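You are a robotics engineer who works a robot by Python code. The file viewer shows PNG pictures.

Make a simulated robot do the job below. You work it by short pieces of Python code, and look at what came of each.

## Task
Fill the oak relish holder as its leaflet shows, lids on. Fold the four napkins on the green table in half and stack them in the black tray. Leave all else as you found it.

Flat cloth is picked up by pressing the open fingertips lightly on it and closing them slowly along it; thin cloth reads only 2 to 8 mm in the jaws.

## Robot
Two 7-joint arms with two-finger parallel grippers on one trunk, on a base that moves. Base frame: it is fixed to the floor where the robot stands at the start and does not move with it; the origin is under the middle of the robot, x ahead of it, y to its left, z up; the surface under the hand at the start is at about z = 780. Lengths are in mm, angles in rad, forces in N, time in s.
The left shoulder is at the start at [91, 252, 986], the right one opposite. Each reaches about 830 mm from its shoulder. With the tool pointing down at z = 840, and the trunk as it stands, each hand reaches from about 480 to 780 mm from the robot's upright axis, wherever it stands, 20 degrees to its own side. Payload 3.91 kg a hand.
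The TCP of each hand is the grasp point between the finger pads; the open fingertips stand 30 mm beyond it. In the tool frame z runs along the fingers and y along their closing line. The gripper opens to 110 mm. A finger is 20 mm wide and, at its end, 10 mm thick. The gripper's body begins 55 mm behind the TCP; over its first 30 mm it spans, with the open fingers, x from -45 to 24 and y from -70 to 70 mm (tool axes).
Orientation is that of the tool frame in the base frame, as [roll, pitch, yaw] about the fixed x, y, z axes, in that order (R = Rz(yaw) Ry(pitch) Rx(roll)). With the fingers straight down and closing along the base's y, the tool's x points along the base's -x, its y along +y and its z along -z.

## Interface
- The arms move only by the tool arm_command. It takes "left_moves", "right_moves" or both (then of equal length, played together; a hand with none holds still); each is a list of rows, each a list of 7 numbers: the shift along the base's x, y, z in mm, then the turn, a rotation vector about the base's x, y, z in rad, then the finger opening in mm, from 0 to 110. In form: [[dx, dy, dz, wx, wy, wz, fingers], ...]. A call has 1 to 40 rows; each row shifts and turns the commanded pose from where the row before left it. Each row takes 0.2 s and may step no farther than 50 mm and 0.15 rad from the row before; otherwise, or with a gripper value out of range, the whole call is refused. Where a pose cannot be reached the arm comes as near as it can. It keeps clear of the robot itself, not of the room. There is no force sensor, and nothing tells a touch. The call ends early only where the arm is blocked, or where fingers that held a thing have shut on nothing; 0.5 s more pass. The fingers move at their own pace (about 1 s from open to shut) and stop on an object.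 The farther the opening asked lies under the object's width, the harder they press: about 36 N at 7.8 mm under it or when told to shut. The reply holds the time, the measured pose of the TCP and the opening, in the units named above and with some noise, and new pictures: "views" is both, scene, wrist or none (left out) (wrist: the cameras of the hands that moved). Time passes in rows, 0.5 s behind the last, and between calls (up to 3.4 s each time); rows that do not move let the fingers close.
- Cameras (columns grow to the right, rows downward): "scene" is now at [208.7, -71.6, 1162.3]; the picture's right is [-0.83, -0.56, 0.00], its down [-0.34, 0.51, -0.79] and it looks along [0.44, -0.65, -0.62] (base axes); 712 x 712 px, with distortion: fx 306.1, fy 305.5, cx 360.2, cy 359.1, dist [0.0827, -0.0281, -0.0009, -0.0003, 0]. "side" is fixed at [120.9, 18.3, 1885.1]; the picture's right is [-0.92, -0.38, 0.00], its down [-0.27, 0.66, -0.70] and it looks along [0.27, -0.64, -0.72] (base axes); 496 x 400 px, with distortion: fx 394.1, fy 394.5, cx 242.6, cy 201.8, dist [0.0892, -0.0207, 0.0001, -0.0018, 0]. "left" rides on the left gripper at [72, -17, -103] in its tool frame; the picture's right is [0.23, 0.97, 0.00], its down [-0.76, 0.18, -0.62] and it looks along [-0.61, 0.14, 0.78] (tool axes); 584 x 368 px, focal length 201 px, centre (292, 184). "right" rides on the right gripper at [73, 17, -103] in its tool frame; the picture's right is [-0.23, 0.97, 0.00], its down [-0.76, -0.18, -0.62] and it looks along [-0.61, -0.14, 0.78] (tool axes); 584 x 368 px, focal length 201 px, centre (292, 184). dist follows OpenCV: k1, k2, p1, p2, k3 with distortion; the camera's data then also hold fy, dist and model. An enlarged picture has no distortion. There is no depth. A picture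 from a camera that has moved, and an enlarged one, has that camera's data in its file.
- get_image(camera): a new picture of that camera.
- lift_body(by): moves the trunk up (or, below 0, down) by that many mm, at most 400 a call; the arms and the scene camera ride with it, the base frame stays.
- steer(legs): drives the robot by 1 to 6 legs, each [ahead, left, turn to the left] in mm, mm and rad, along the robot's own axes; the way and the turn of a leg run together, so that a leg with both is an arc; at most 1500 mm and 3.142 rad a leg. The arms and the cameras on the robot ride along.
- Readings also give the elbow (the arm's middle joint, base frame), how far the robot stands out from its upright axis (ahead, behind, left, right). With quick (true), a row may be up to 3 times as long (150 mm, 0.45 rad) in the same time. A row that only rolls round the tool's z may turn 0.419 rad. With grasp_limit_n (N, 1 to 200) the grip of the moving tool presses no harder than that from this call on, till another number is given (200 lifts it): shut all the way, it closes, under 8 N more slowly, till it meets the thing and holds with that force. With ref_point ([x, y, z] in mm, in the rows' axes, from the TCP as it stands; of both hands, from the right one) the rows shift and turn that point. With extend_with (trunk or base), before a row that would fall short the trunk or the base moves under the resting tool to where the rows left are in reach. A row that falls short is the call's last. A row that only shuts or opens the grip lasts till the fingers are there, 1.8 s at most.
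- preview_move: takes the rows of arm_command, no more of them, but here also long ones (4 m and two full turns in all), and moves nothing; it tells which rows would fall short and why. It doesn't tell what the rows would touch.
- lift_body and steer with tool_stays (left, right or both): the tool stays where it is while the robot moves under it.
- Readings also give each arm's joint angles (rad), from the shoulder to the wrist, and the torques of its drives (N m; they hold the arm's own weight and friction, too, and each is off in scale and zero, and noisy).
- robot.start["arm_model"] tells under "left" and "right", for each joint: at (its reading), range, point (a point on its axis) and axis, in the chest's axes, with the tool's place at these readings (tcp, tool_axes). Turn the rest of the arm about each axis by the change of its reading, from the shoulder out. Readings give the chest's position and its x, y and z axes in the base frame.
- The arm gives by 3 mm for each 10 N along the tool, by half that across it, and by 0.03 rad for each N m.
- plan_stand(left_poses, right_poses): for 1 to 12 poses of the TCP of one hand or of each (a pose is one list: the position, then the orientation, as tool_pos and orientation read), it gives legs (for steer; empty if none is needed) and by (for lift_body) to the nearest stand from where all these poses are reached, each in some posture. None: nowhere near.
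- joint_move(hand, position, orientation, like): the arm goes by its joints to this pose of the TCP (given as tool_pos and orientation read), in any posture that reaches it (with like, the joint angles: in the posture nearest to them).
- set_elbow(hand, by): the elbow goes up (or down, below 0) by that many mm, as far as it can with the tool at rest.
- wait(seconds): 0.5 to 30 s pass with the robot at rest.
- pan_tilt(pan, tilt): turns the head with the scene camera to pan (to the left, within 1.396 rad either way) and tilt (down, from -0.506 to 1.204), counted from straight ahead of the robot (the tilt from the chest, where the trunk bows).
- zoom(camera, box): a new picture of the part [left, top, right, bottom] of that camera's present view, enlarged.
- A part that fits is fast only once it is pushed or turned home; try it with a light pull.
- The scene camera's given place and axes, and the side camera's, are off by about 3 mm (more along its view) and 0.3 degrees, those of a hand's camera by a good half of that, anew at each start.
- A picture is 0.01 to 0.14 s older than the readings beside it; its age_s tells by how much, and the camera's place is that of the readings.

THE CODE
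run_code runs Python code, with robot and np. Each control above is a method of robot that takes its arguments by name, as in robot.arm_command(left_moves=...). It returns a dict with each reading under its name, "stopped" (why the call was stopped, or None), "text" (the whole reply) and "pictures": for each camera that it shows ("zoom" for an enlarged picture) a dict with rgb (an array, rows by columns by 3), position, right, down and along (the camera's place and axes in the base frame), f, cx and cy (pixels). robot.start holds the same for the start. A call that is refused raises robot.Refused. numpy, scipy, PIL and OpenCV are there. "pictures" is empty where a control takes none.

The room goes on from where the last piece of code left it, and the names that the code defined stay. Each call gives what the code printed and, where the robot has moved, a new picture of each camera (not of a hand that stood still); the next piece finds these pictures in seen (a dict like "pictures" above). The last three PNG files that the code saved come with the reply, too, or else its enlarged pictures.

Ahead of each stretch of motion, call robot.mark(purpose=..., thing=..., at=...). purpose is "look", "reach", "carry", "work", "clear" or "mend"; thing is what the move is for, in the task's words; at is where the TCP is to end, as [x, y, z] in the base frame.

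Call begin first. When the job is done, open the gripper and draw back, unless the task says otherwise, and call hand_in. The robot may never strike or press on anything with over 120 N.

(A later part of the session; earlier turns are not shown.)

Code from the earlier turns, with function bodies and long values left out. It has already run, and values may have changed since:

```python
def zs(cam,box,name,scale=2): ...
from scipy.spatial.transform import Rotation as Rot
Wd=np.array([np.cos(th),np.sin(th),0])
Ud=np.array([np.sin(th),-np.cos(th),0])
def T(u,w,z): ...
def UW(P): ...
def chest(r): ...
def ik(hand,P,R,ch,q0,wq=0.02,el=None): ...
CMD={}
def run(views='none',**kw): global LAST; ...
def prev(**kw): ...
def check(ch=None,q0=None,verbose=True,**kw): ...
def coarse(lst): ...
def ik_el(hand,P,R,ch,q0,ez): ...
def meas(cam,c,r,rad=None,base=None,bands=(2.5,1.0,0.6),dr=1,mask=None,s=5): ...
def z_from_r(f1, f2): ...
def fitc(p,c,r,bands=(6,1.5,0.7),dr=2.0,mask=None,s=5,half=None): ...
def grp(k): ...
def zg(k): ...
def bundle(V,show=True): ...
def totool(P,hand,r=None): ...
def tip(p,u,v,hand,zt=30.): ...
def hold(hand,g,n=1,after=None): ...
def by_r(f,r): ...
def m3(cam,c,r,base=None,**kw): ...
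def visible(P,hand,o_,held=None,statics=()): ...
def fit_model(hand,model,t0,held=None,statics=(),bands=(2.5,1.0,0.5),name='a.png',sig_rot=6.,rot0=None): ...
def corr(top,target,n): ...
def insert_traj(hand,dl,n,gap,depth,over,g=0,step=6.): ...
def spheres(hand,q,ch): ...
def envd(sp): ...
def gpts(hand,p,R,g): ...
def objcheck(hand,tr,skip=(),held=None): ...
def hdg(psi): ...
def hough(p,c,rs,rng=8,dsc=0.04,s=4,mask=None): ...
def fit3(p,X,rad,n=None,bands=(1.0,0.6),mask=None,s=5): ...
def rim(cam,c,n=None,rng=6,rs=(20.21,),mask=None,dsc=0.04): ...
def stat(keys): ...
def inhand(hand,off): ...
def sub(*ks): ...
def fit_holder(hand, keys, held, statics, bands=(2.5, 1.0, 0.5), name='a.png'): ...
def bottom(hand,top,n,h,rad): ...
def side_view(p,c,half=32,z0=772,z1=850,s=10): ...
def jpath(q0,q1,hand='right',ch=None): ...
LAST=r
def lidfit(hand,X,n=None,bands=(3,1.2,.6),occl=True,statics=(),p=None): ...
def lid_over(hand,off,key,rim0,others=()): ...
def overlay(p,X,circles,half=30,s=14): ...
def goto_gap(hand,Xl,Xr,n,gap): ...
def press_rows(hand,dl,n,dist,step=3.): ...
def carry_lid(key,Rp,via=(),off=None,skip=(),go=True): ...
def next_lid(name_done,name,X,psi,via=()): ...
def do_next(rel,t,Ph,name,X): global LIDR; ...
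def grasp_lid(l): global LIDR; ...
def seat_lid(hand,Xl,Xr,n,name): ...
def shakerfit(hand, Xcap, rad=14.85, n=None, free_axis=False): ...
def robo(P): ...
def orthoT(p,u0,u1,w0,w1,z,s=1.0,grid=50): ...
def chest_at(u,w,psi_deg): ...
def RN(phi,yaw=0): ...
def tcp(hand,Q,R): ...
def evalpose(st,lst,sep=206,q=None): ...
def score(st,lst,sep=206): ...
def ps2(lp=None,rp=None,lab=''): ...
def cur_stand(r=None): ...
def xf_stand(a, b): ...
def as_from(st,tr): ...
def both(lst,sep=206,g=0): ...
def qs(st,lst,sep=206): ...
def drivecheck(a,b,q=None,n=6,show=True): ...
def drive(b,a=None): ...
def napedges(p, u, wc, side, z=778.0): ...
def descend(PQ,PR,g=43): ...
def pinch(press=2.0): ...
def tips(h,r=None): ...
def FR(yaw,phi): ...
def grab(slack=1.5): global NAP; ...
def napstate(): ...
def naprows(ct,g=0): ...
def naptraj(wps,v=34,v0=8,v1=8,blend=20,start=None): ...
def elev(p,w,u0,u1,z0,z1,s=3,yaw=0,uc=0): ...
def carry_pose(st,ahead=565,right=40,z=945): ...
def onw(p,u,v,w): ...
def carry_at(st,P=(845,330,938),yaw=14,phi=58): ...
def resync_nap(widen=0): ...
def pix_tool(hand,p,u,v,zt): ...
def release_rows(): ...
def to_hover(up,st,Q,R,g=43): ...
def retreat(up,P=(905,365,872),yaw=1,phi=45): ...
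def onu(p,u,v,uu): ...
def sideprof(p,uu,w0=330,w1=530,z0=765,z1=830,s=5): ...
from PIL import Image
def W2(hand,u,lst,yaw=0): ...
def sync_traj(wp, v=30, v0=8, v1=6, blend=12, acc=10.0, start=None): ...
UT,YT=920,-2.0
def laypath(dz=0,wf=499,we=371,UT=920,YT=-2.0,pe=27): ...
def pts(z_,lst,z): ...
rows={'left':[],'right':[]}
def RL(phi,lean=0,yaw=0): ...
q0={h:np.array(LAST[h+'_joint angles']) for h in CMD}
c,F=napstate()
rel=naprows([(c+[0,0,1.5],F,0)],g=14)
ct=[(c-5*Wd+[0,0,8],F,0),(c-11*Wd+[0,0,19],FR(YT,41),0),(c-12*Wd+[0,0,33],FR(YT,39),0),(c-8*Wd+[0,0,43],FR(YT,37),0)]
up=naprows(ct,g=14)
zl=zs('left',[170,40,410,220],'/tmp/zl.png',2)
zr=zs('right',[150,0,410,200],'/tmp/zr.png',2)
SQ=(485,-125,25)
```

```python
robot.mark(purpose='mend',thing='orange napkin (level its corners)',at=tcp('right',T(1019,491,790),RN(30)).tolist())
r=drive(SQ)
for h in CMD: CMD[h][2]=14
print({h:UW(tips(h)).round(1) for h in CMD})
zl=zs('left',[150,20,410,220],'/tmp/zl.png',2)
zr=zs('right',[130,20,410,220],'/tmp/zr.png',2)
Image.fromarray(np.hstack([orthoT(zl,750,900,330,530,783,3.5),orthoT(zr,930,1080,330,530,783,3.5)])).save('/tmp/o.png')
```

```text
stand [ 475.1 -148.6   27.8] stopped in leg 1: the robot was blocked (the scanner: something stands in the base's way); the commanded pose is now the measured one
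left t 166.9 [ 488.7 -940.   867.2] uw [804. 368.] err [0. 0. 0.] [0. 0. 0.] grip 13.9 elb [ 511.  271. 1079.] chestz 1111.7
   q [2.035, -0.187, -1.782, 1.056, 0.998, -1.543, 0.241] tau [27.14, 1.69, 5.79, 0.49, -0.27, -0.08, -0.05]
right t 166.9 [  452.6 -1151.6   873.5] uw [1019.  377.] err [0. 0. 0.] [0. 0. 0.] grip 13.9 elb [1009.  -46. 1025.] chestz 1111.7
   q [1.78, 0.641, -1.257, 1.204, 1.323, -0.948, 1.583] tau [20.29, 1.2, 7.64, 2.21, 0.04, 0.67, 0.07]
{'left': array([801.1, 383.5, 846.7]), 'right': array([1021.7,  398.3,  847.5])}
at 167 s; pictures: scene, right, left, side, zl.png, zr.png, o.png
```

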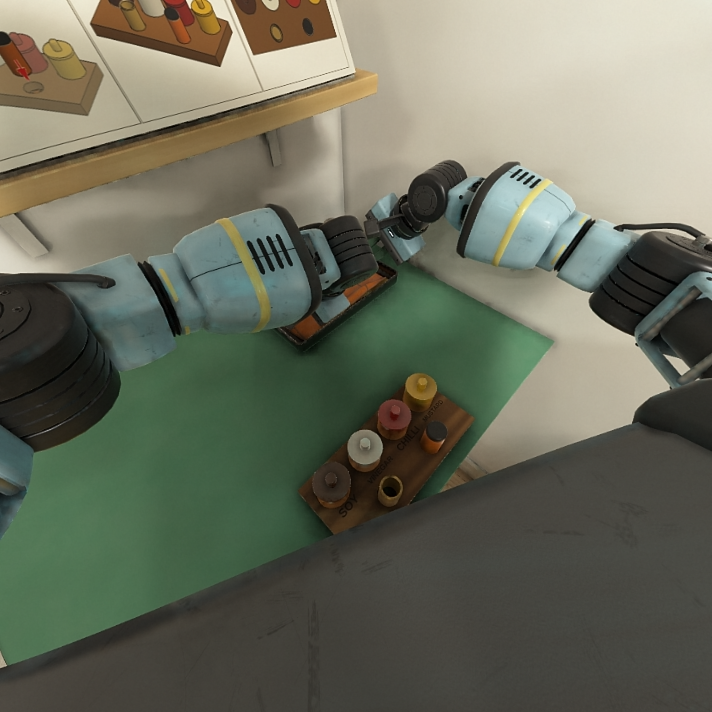

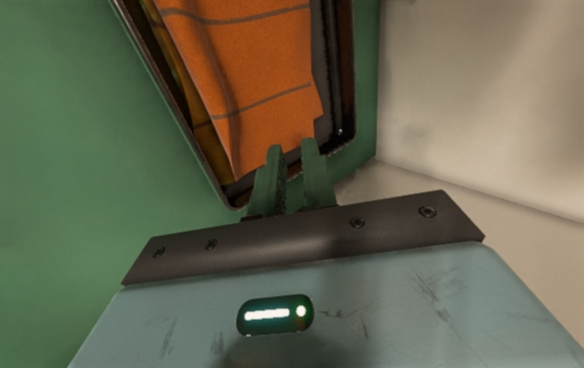

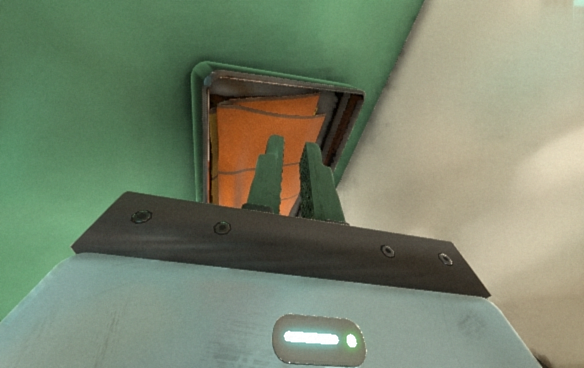

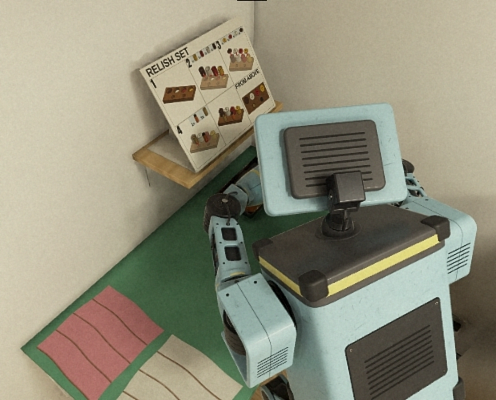

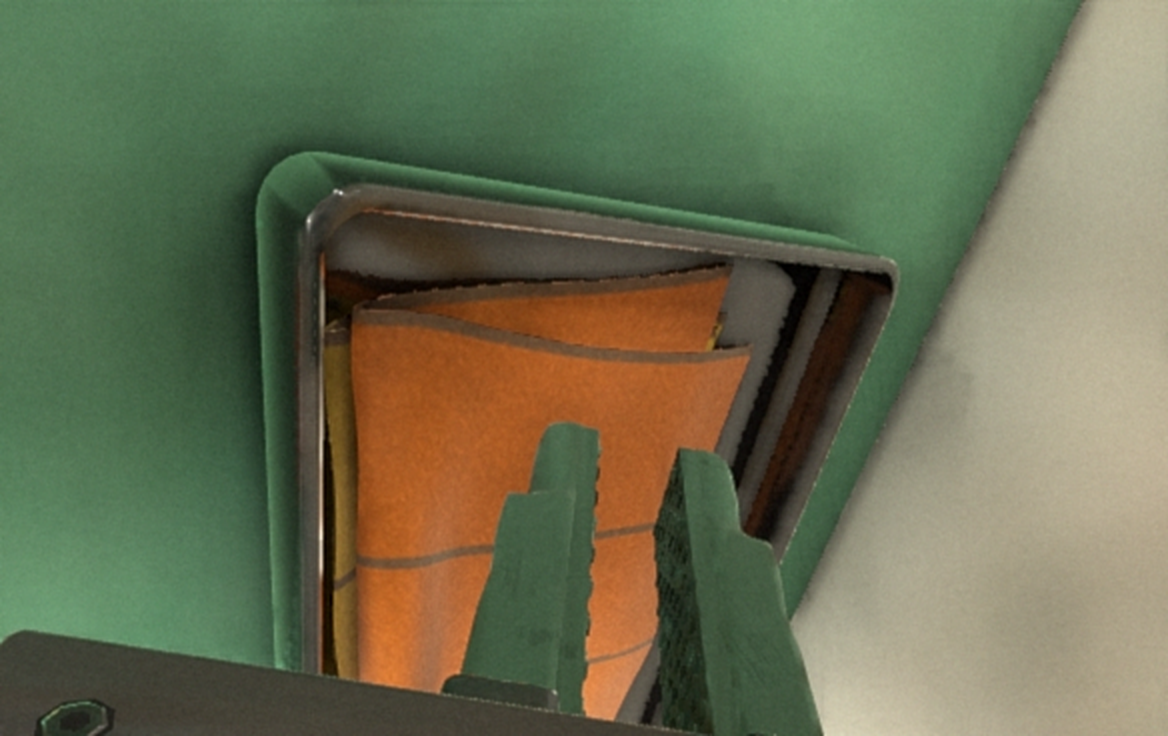

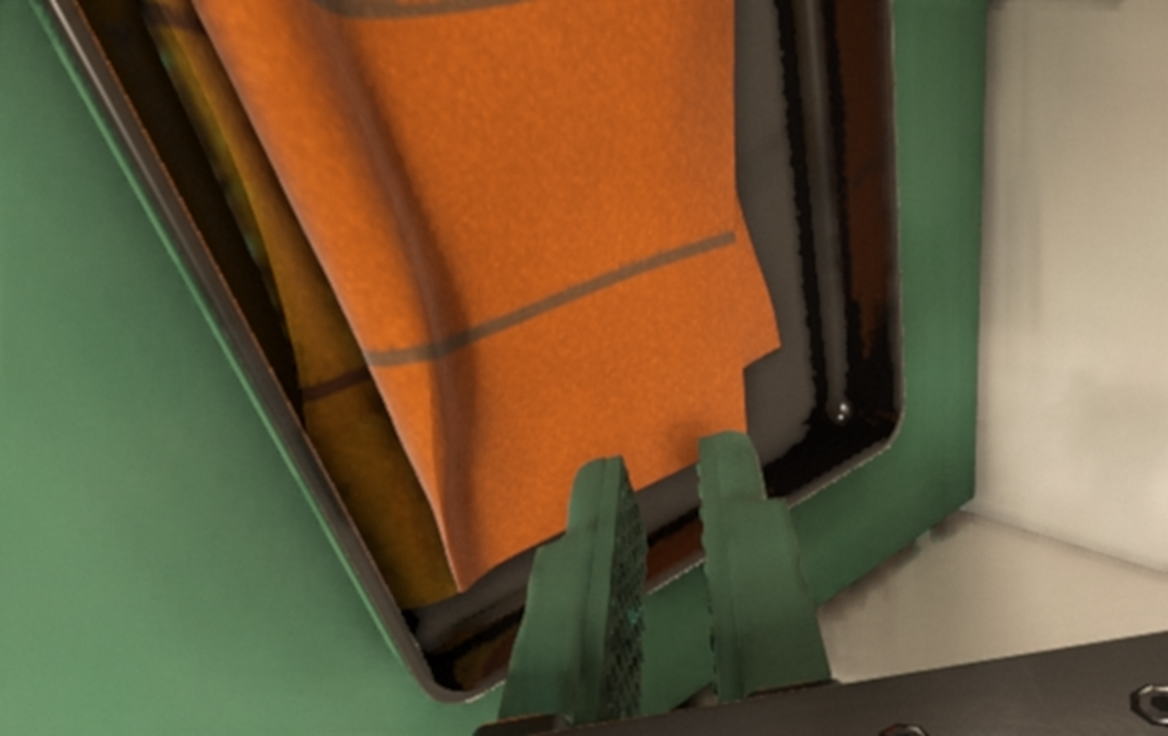

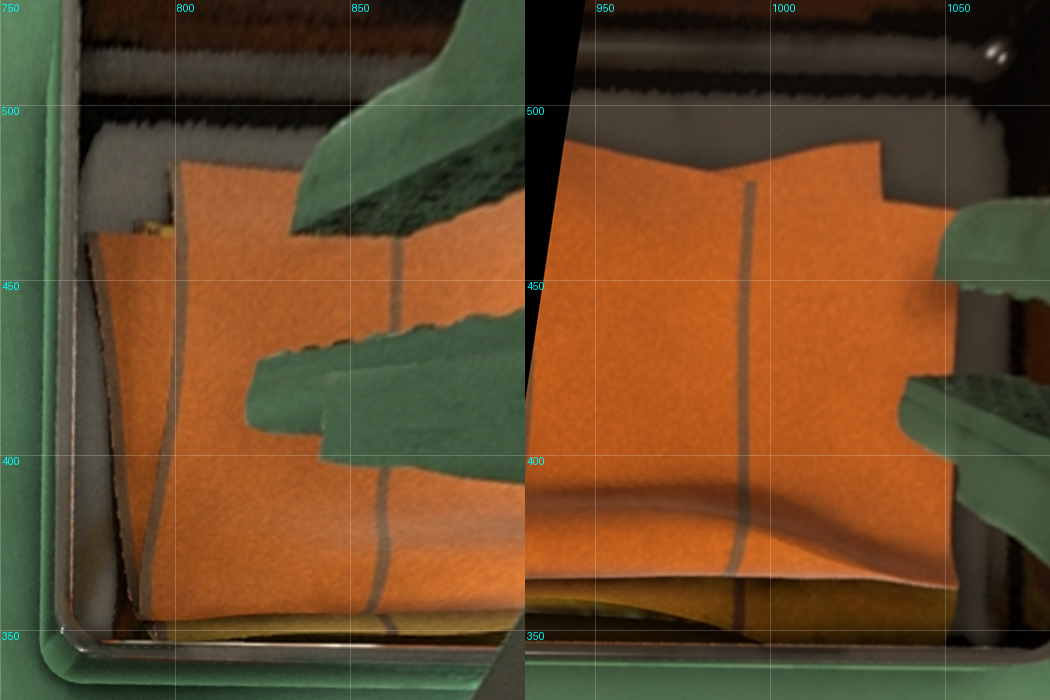

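```python
q0={h:np.array(LAST[h+'_joint angles']) for h in CMD}; ch=chest(LAST)
for h,P in(('left',(812,484,790)),('right',(1019,489,790)),('right',(1030,482,790))):
    for phi,lean,yaw in((30,0,0),(34,0,0),(37,0,0),(30,6,0),(34,6,0),(34,12,0),(34,0,10),(34,0,18),(37,0,10)):
        R=RL(phi,lean,yaw); p=tcp(h,T(*P),R); q,e,er,_=ik(h,p,R,ch,q0[h].copy()); G=gpts(h,p,R,0)
        print('  ',h,phi,lean,yaw,'err',round(e),'q4',round(q[3],2),'body z',G[-24:-12,2].min().round(),{k:v for k,v in envd(spheres(h,q,ch)).items() if v[0]<50 and k!='table'})
```

```text
left 30 0 0 err 4 q4 0.23 body z 826.0 {}
   left 34 0 0 err 1 q4 0.29 body z 819.0 {}
   left 37 0 0 err 0 q4 0.39 body z 814.0 {}
   left 30 6 0 err 0 q4 0.54 body z 824.0 {}
   left 34 6 0 err 0 q4 0.61 body z 817.0 {}
   left 34 12 0 err 0 q4 0.79 body z 814.0 {}
   left 34 0 10 err 0 q4 0.63 body z 819.0 {}
   left 34 0 18 err 0 q4 0.77 body z 819.0 {}
   left 37 0 10 err 0 q4 0.69 body z 814.0 {}
   right 30 0 0 err 11 q4 0.2 body z 826.0 {}
   right 34 0 0 err 5 q4 0.21 body z 819.0 {}
   right 37 0 0 err 1 q4 0.27 body z 814.0 {}
   right 30 6 0 err 6 q4 0.2 body z 824.0 {}
   right 34 6 0 err 0 q4 0.31 body z 817.0 {}
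   right 34 12 0 err 0 q4 0.5 body z 814.0 {}
   right 34 0 10 err 1 q4 0.27 body z 819.0 {}
   right 34 0 18 err 0 q4 0.36 body z 819.0 {}
   right 37 0 10 err 0 q4 0.49 body z 814.0 {}
   right 30 0 0 err 10 q4 0.2 body z 826.0 {}
   right 34 0 0 err 4 q4 0.21 body z 819.0 {}
   right 37 0 0 err 0 q4 0.3 body z 814.0 {}
   right 30 6 0 err 5 q4 0.21 body z 824.0 {}
   right 34 6 0 err 0 q4 0.36 body z 817.0 {}
   right 34 12 0 err 0 q4 0.53 body z 814.0 {}
   right 34 0 10 err 0 q4 0.32 body z 819.0 {}
   right 34 0 18 err 0 q4 0.41 body z 819.0 {}
   right 37 0 10 err 0 q4 0.52 body z 814.0 {}
at 167 s; pictures: none, as the robot has not moved
```

```python
RLq=RL(36,0,8); RRq=RL(38,3,8)
def PT(h,u,w,z,R,g=0): return (tcp(h,T(u,w,z),R),R,g)
wp={'left':[PT('left',810,465,828,RLq),PT('left',812,482,797,RLq)],'right':[PT('right',1020,472,828,RRq),PT('right',1020,489.5,797,RRq)]}
d=sync_traj(wp,v=30,v0=8,v1=6,blend=20)
check(**d); pv=prev(**d)
for h in d: print(h,min(gpts(h,*x)[-24:-12,2].min() for x in d[h]).round())
if 'every row' in pv['text']:
    r=run(**d)
    print({h:UW(tips(h)).round(1) for h in CMD})
    zl=zs('left',[220,80,380,200],'/tmp/zl.png',2)
    zr=zs('right',[210,70,370,190],'/tmp/zr.png',2)
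    Image.fromarray(np.hstack([orthoT(zl,760,860,430,520,783,5,grid=10),orthoT(zr,970,1070,430,520,783,5,grid=10)])).save('/tmp/o.png')
```

```text
clear {('left', 'shelf'): (45, 'fore', 3), ('left', 'leaf'): (65, 'fore', 2), ('left', 'table'): (35, 'body', 6), ('right', 'rwall'): (52, 'fore', 0), ('right', 'table'): (37, 'body', 6), 'arms': (36, 'body', 'cam', 6)} ikerr {'left': np.float64(0.0), 'right': np.float64(0.0)}
   left [ 1.9  -0.19 -1.71  0.66  0.9  -1.2  -0.16] elbow [ 509.  264. 1037.]
   right [ 1.8   0.22 -1.3   0.58  1.19 -0.78  1.58] elbow [ 916.   56. 1017.]
preview 7 rows: every row is in reach
left 823.0
right 817.0
left t 169.5 [ 583.5 -968.2  818.1] uw [812. 467.] err [0.05 0.12 0.29] [-0. -0. -0.] grip 0.0 elb [ 510.  264. 1041.] chestz 1111.7
   q [1.916, -0.197, -1.765, 0.665, 0.951, -1.18, -0.148] tau [29.59, 0.99, 4.05, 0.29, -0.23, 0.07, -0.03]
right t 169.5 [  543.2 -1164.6   822.6] uw [1012.  469.] err [-0.61 -0.83  0.4 ] [ 1.  2. -0.] grip 0.0 elb [ 915.   57. 1016.] chestz 1111.7
   q [1.798, 0.22, -1.265, 0.579, 1.168, -0.792, 1.566] tau [22.6, 0.3, 3.81, 2.65, -0.12, 0.78, 0.05]
{'left': array([811.9, 482. , 797.3]), 'right': array([1020.9,  489. ,  797.4])}
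at 170 s; pictures: scene, right, left, side, zl.png, zr.png, o.png
```

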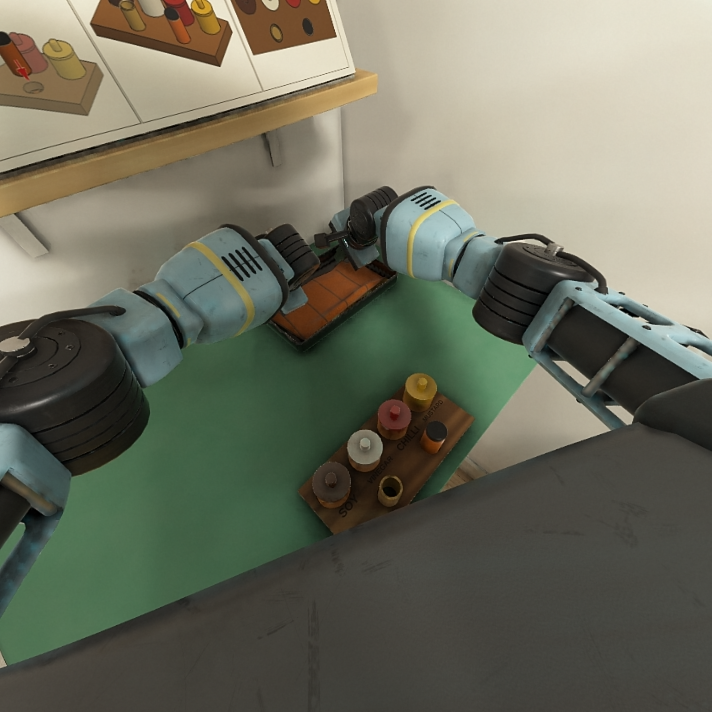

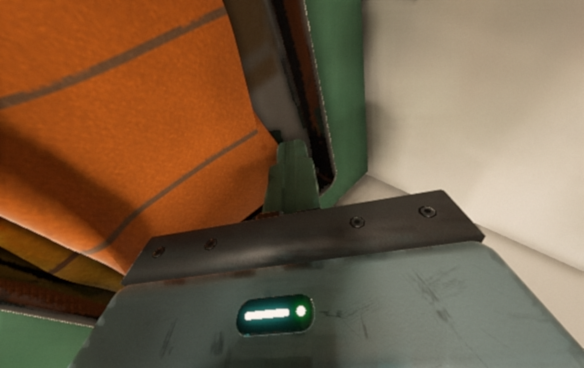

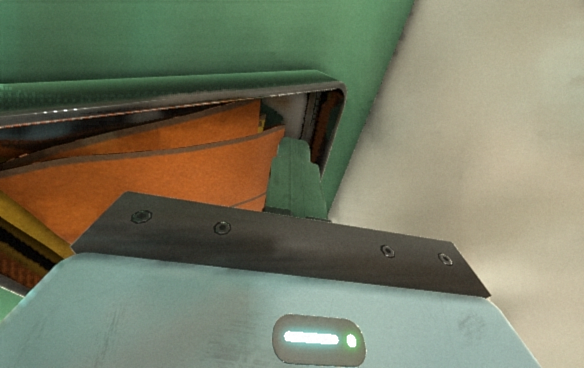

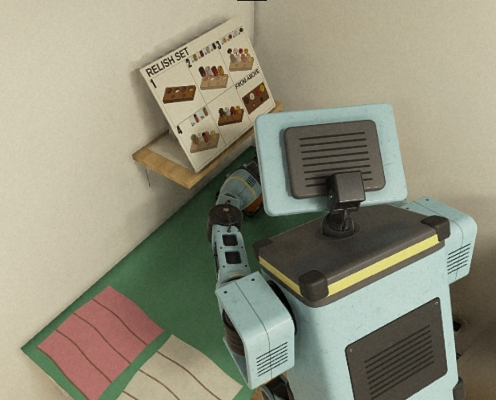

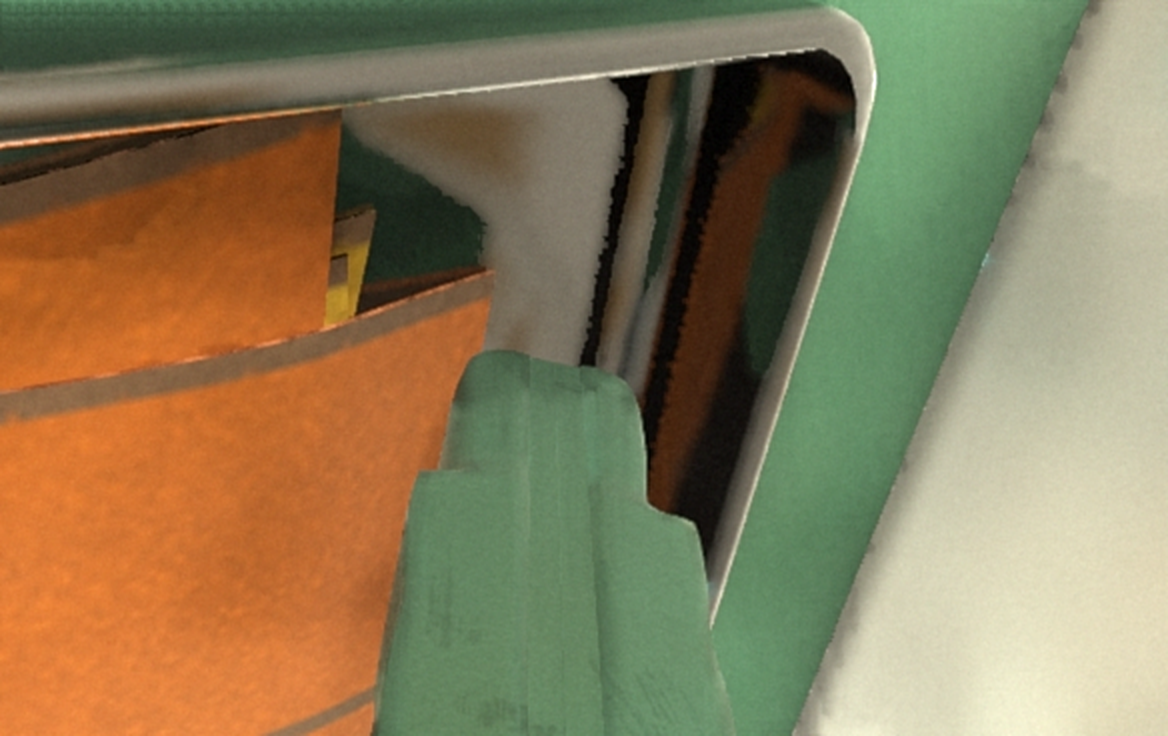

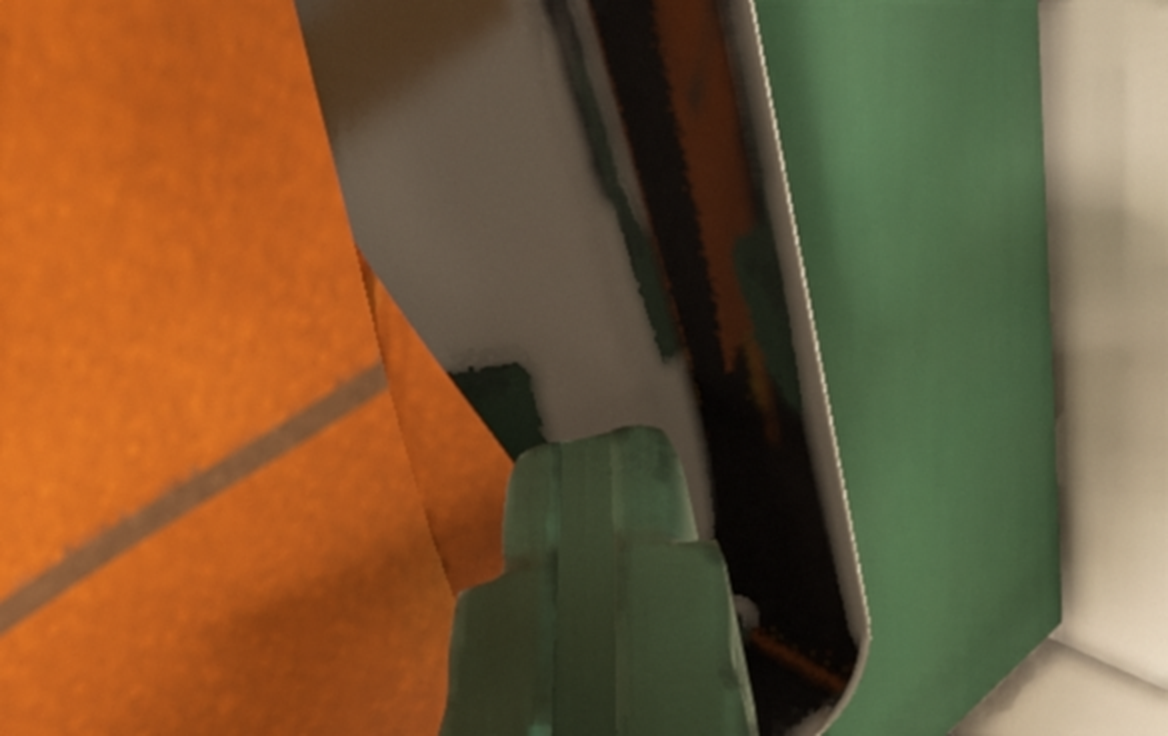

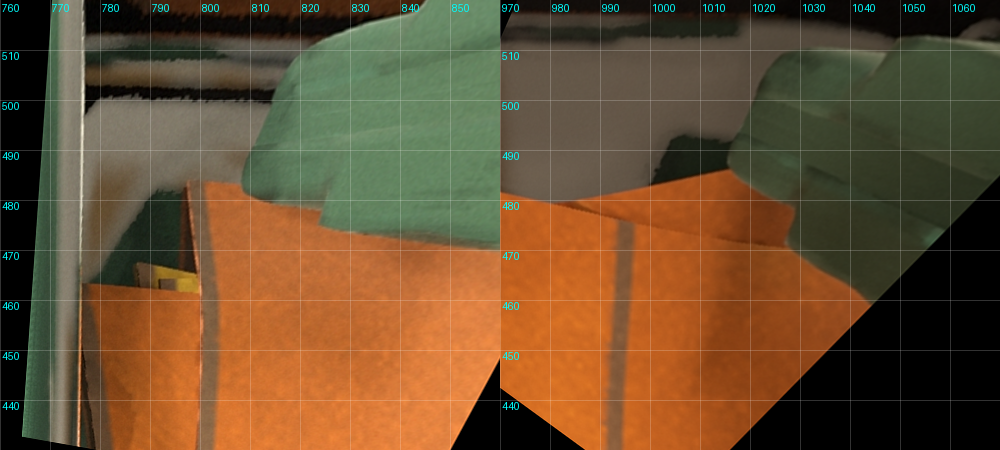

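```python
d={'left':[PT('left',812,482,z,RLq) for z in(792,788.5,786.5)],'right':[PT('right',1020,488.5,z,RRq) for z in(792,788.5,786.5)]}
r=run(**d)
print({h:UW(tips(h)).round(1) for h in CMD})
zl=zs('left',[220,80,380,200],'/tmp/zl.png',2)
zr=zs('right',[210,70,370,190],'/tmp/zr.png',2)
```

```text
left t 170.5 [ 583.4 -967.7  809.4] uw [811. 466.] err [-0.05  0.62  2.09] [-1. -3. -0.] grip 0.0 elb [ 513.  259. 1036.] chestz 1111.9
   q [1.897, -0.209, -1.768, 0.632, 0.941, -1.161, -0.154] tau [26.37, 0.7, 3.66, 0.64, 0.04, 0.08, -0.06]
right t 170.5 [  542.4 -1163.8   816.2] uw [1012.  468.] err [-0.43 -0.24  4.5 ] [-2. -2.  0.] grip 0.0 elb [ 913.   57. 1012.] chestz 1111.9
   q [1.785, 0.213, -1.26, 0.564, 1.168, -0.775, 1.555] tau [17.64, -0.8, 2.86, 1.4, 0.03, -0.07, -0.07]
{'left': array([811.4, 481.9, 788.6]), 'right': array([1020.4,  488.2,  791.1])}
at 170 s; pictures: scene, right, left, side, zl.png, zr.png
```

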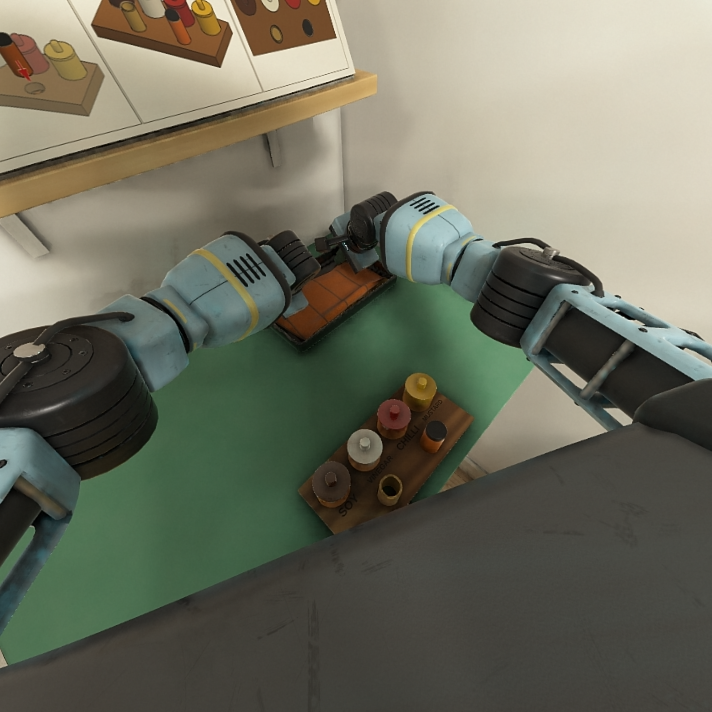

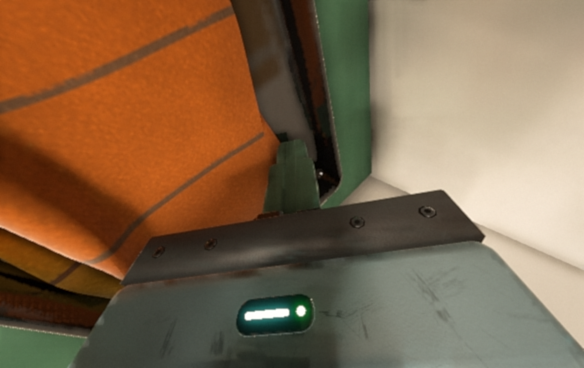

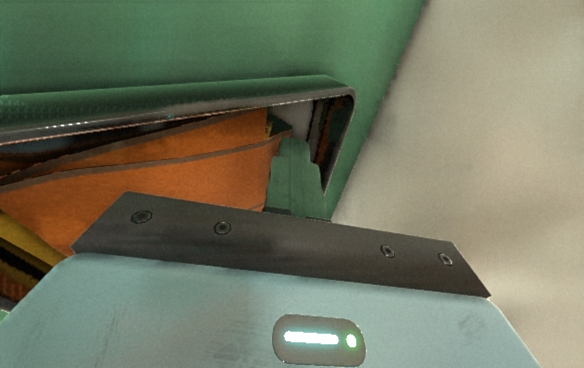

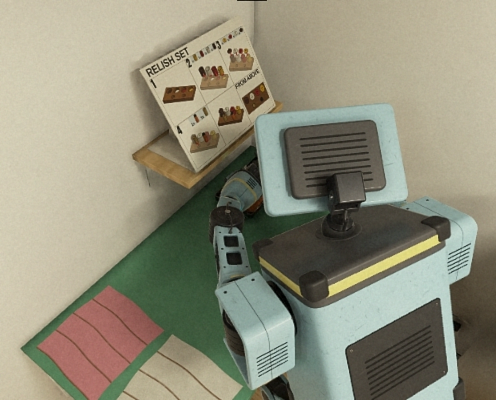

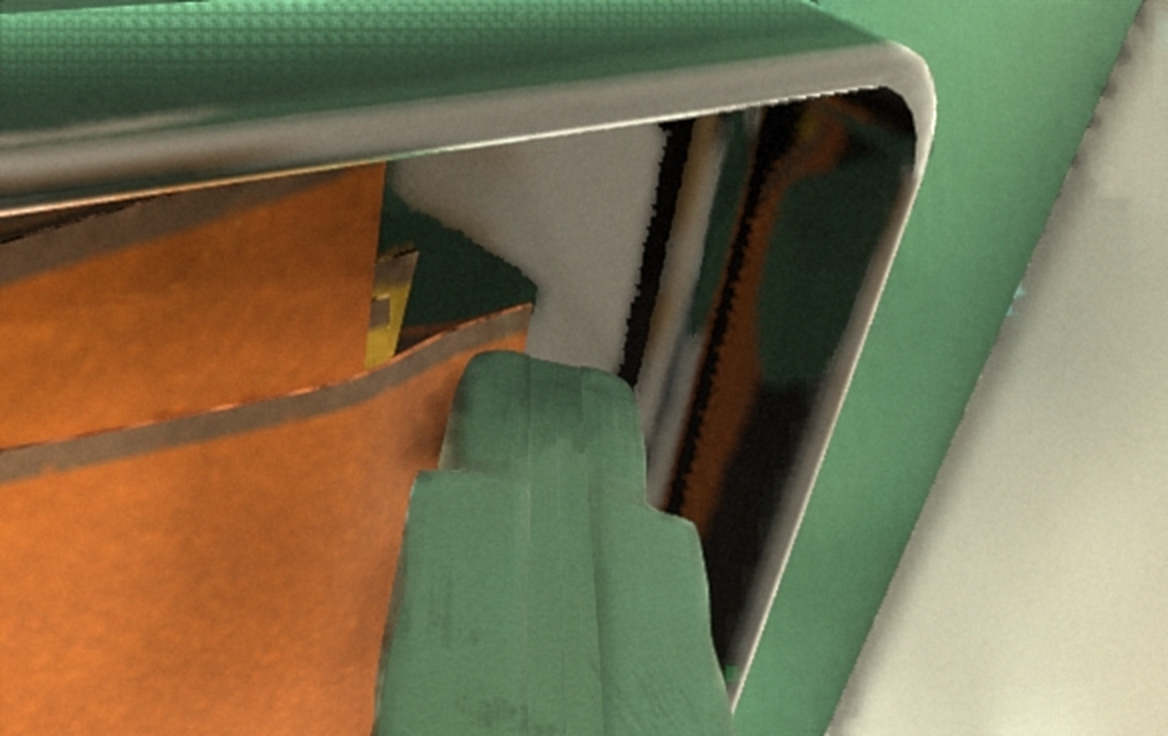

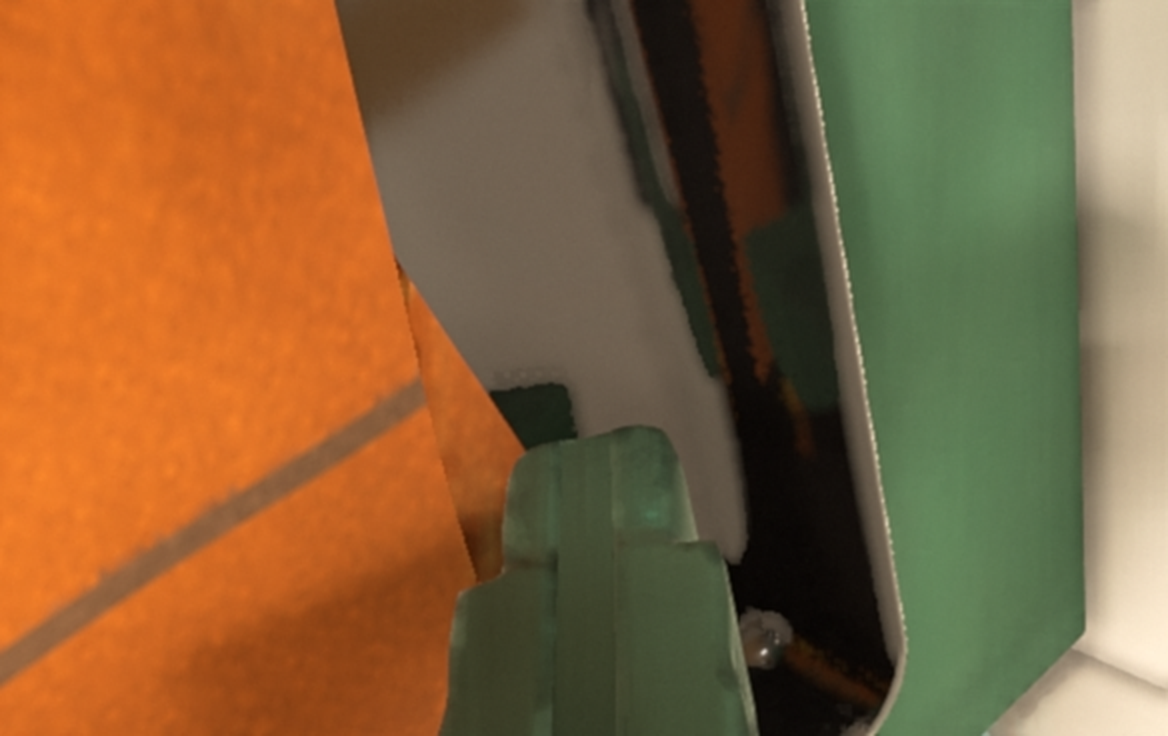

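```python
ts=(.15,.4,.65,.88,1)
d={'left':[PT('left',812-12.5*t,482-3*t,786.8,RLq) for t in ts],'right':[PT('right',1020+12.5*t,488.5-5*t,788.8,RRq) for t in ts]}
r=run(**d)
print({h:UW(tips(h)).round(1) for h in CMD})
zl=zs('left',[100,60,380,260],'/tmp/zl.png',2)
zr=zs('right',[60,40,370,280],'/tmp/zr.png',2)
Image.fromarray(np.hstack([orthoT(zl,760,860,350,520,783,4,grid=10),orthoT(zr,940,1070,350,520,783,4,grid=10)])).save('/tmp/o.png')
```

```text
left t 171.8 [ 582.5 -955.2  809.3] uw [799. 463.] err [-0.66  0.27  1.69] [-3. -2. -1.] grip 0.0 elb [ 495.  278. 1042.] chestz 1111.5
   q [1.929, -0.138, -1.817, 0.784, 0.958, -1.18, -0.073] tau [25.89, 1.55, 4.0, 0.49, 0.24, -0.17, -0.12]
right t 171.8 [  535.9 -1174.    816.3] uw [1023.  464.] err [0.59 0.72 2.3 ] [ 0. -1.  2.] grip 0.0 elb [ 916.   55. 1012.] chestz 1111.5
   q [1.785, 0.225, -1.241, 0.546, 1.187, -0.777, 1.508] tau [19.95, 0.67, 3.29, 1.22, -0.19, 0.21, -0.06]
{'left': array([799.4, 478.4, 788.5]), 'right': array([1031.6,  484. ,  791.1])}
at 172 s; pictures: scene, right, left, side, zl.png, zr.png, o.png
```

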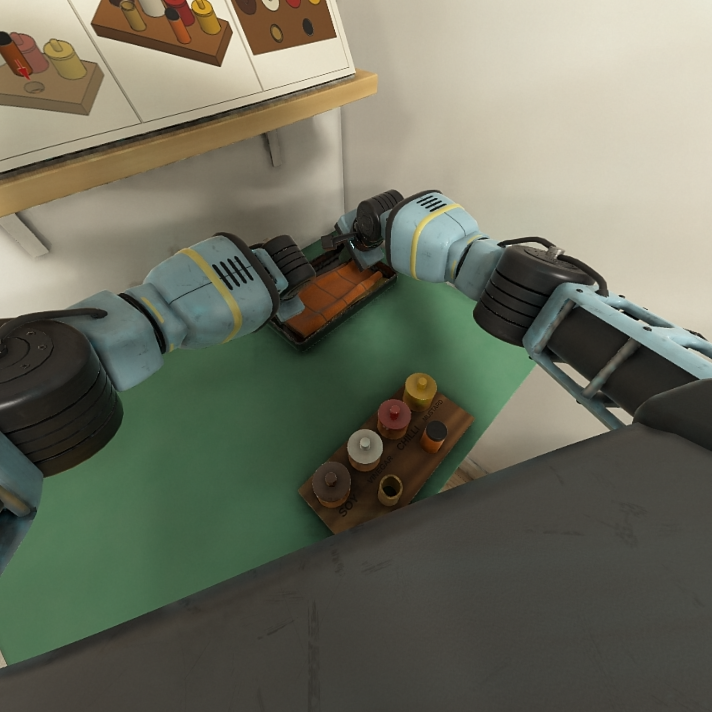

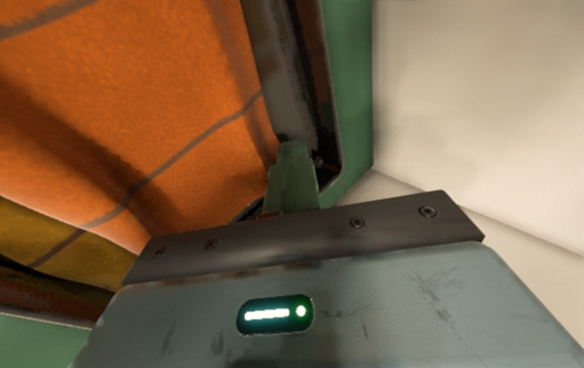

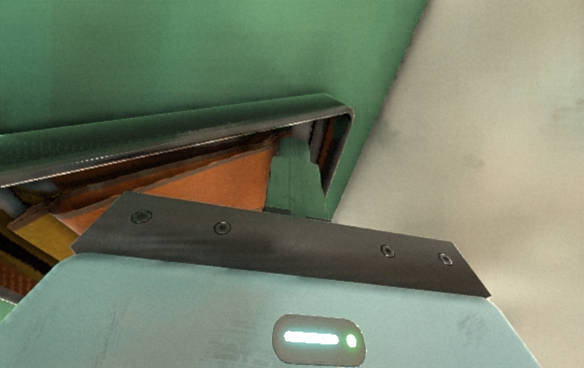

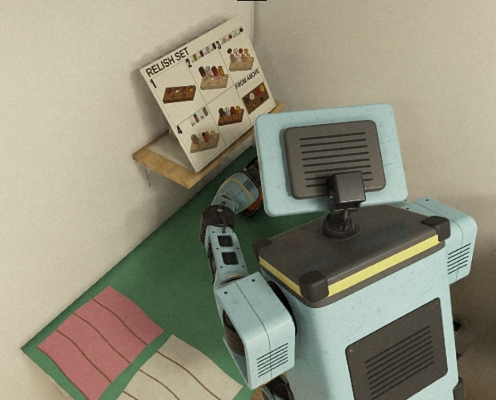

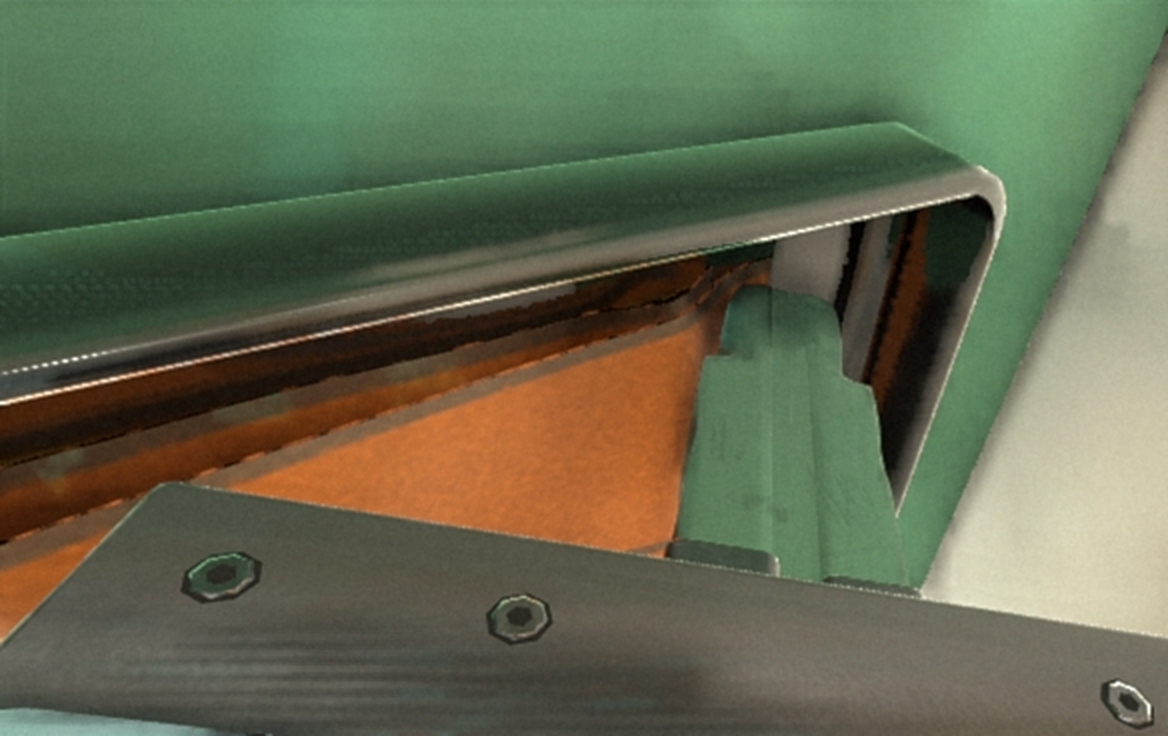

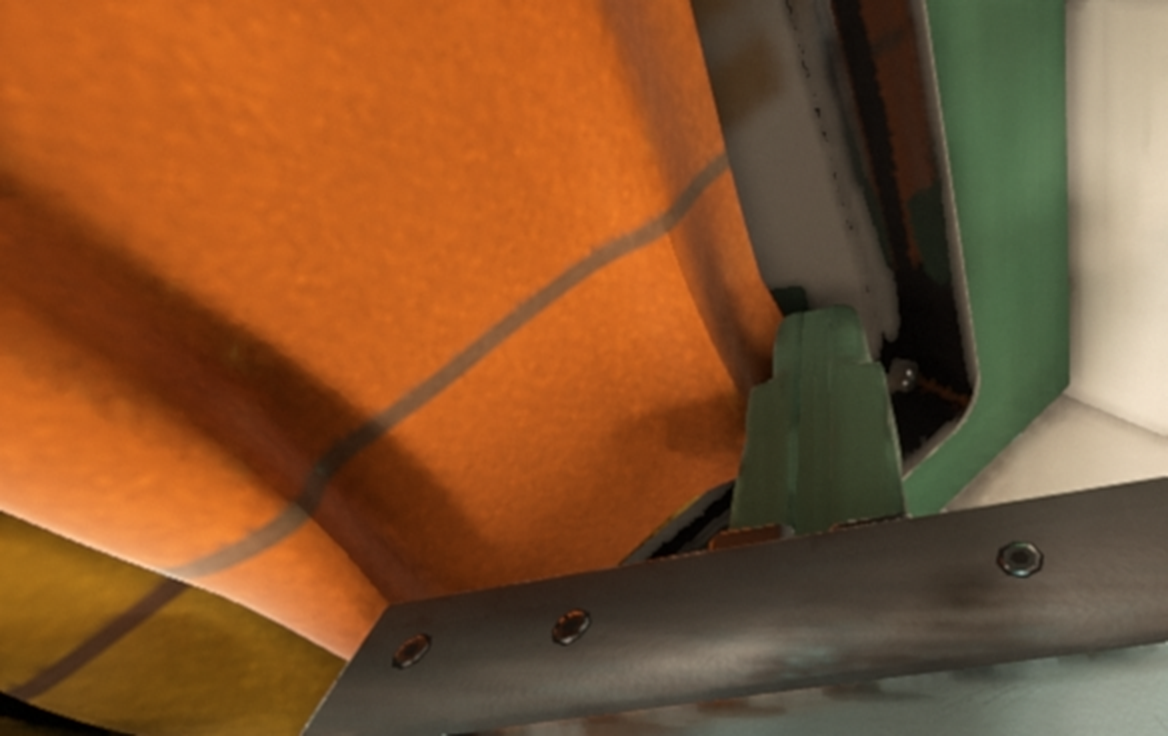

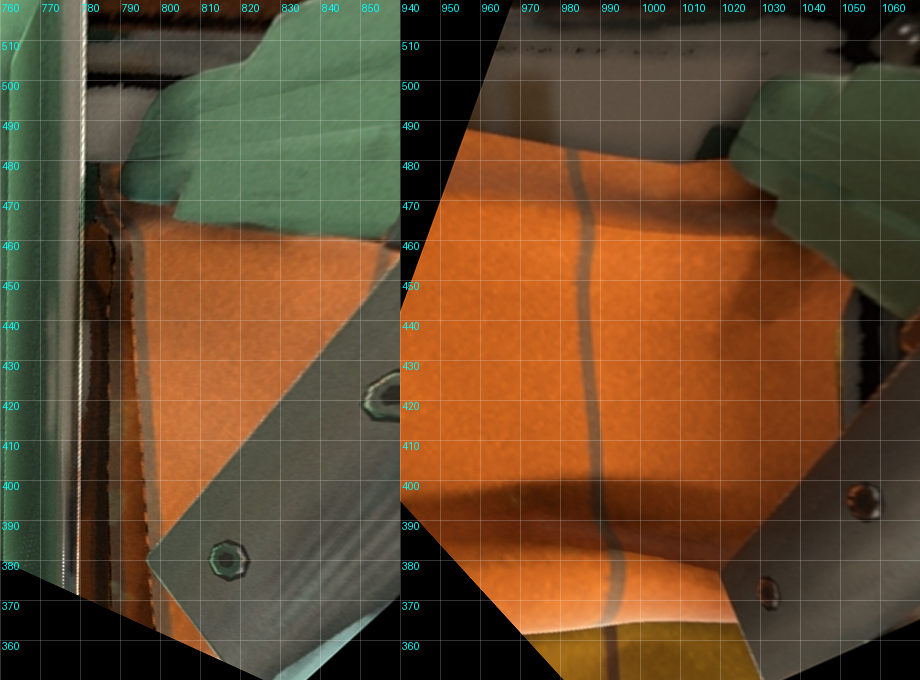

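```python
wp={'left':[PT('left',799.5,479,800,RLq),PT('left',802,455,835,RLq),PT('left',805,400,848,RL(38,0,2))],'right':[PT('right',1032,484,802,RRq),PT('right',1025,462,837,RRq),PT('right',1015,412,848,RL(38,0,2))]}
d=sync_traj(wp,v=30,v0=7,v1=10,blend=14)
check(**d)
robot.mark(purpose='clear',thing='orange napkin',at=d['right'][-1][0].tolist())
r=run(**d)
zl=zs('left',[150,20,410,220],'/tmp/zl.png',2)
zr=zs('right',[130,20,410,220],'/tmp/zr.png',2)
Image.fromarray(np.hstack([orthoT(zl,750,900,330,530,786,3.5),orthoT(zr,930,1080,330,530,786,3.5)])).save('/tmp/o.png')
```

```text
clear {('left', 'shelf'): (35, 'fore', 3), ('left', 'leaf'): (54, 'fore', 3), ('left', 'table'): (31, 'body', 0), ('right', 'rwall'): (67, 'fore', 6), ('right', 'table'): (34, 'body', 0), 'arms': (48, 'body', 'cam', 5)} ikerr {'left': np.float64(0.0), 'right': np.float64(0.0)}
   left [ 2.04 -0.15 -1.79  1.07  0.97 -1.47  0.21] elbow [ 500.  278. 1080.]
   right [ 1.77  0.6  -1.24  1.21  1.19 -0.95  1.71] elbow [1001.  -35. 1020.]
left t 174.2 [ 502.7 -946.4  868. ] uw [808. 383.] err [-1.14 -0.83 -0.27] [ 1. -1. -4.] grip 0.0 elb [ 502.  278. 1080.] chestz 1111.6
   q [2.04, -0.152, -1.791, 1.077, 0.967, -1.47, 0.208] tau [27.22, 1.49, 5.84, 0.11, -0.33, -0.04, 0.02]
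right t 174.2 [  467.  -1146.    873.9] uw [1010.  390.] err [-0.75 -0.21  0.29] [-3. -2.  0.] grip 0.0 elb [1003.  -36. 1024.] chestz 1111.6
   q [1.787, 0.607, -1.276, 1.216, 1.203, -0.935, 1.723] tau [20.82, 0.8, 7.69, 1.8, -0.12, 0.64, 0.0]
at 174 s; pictures: scene, right, left, side, zl.png, zr.png, o.png
```

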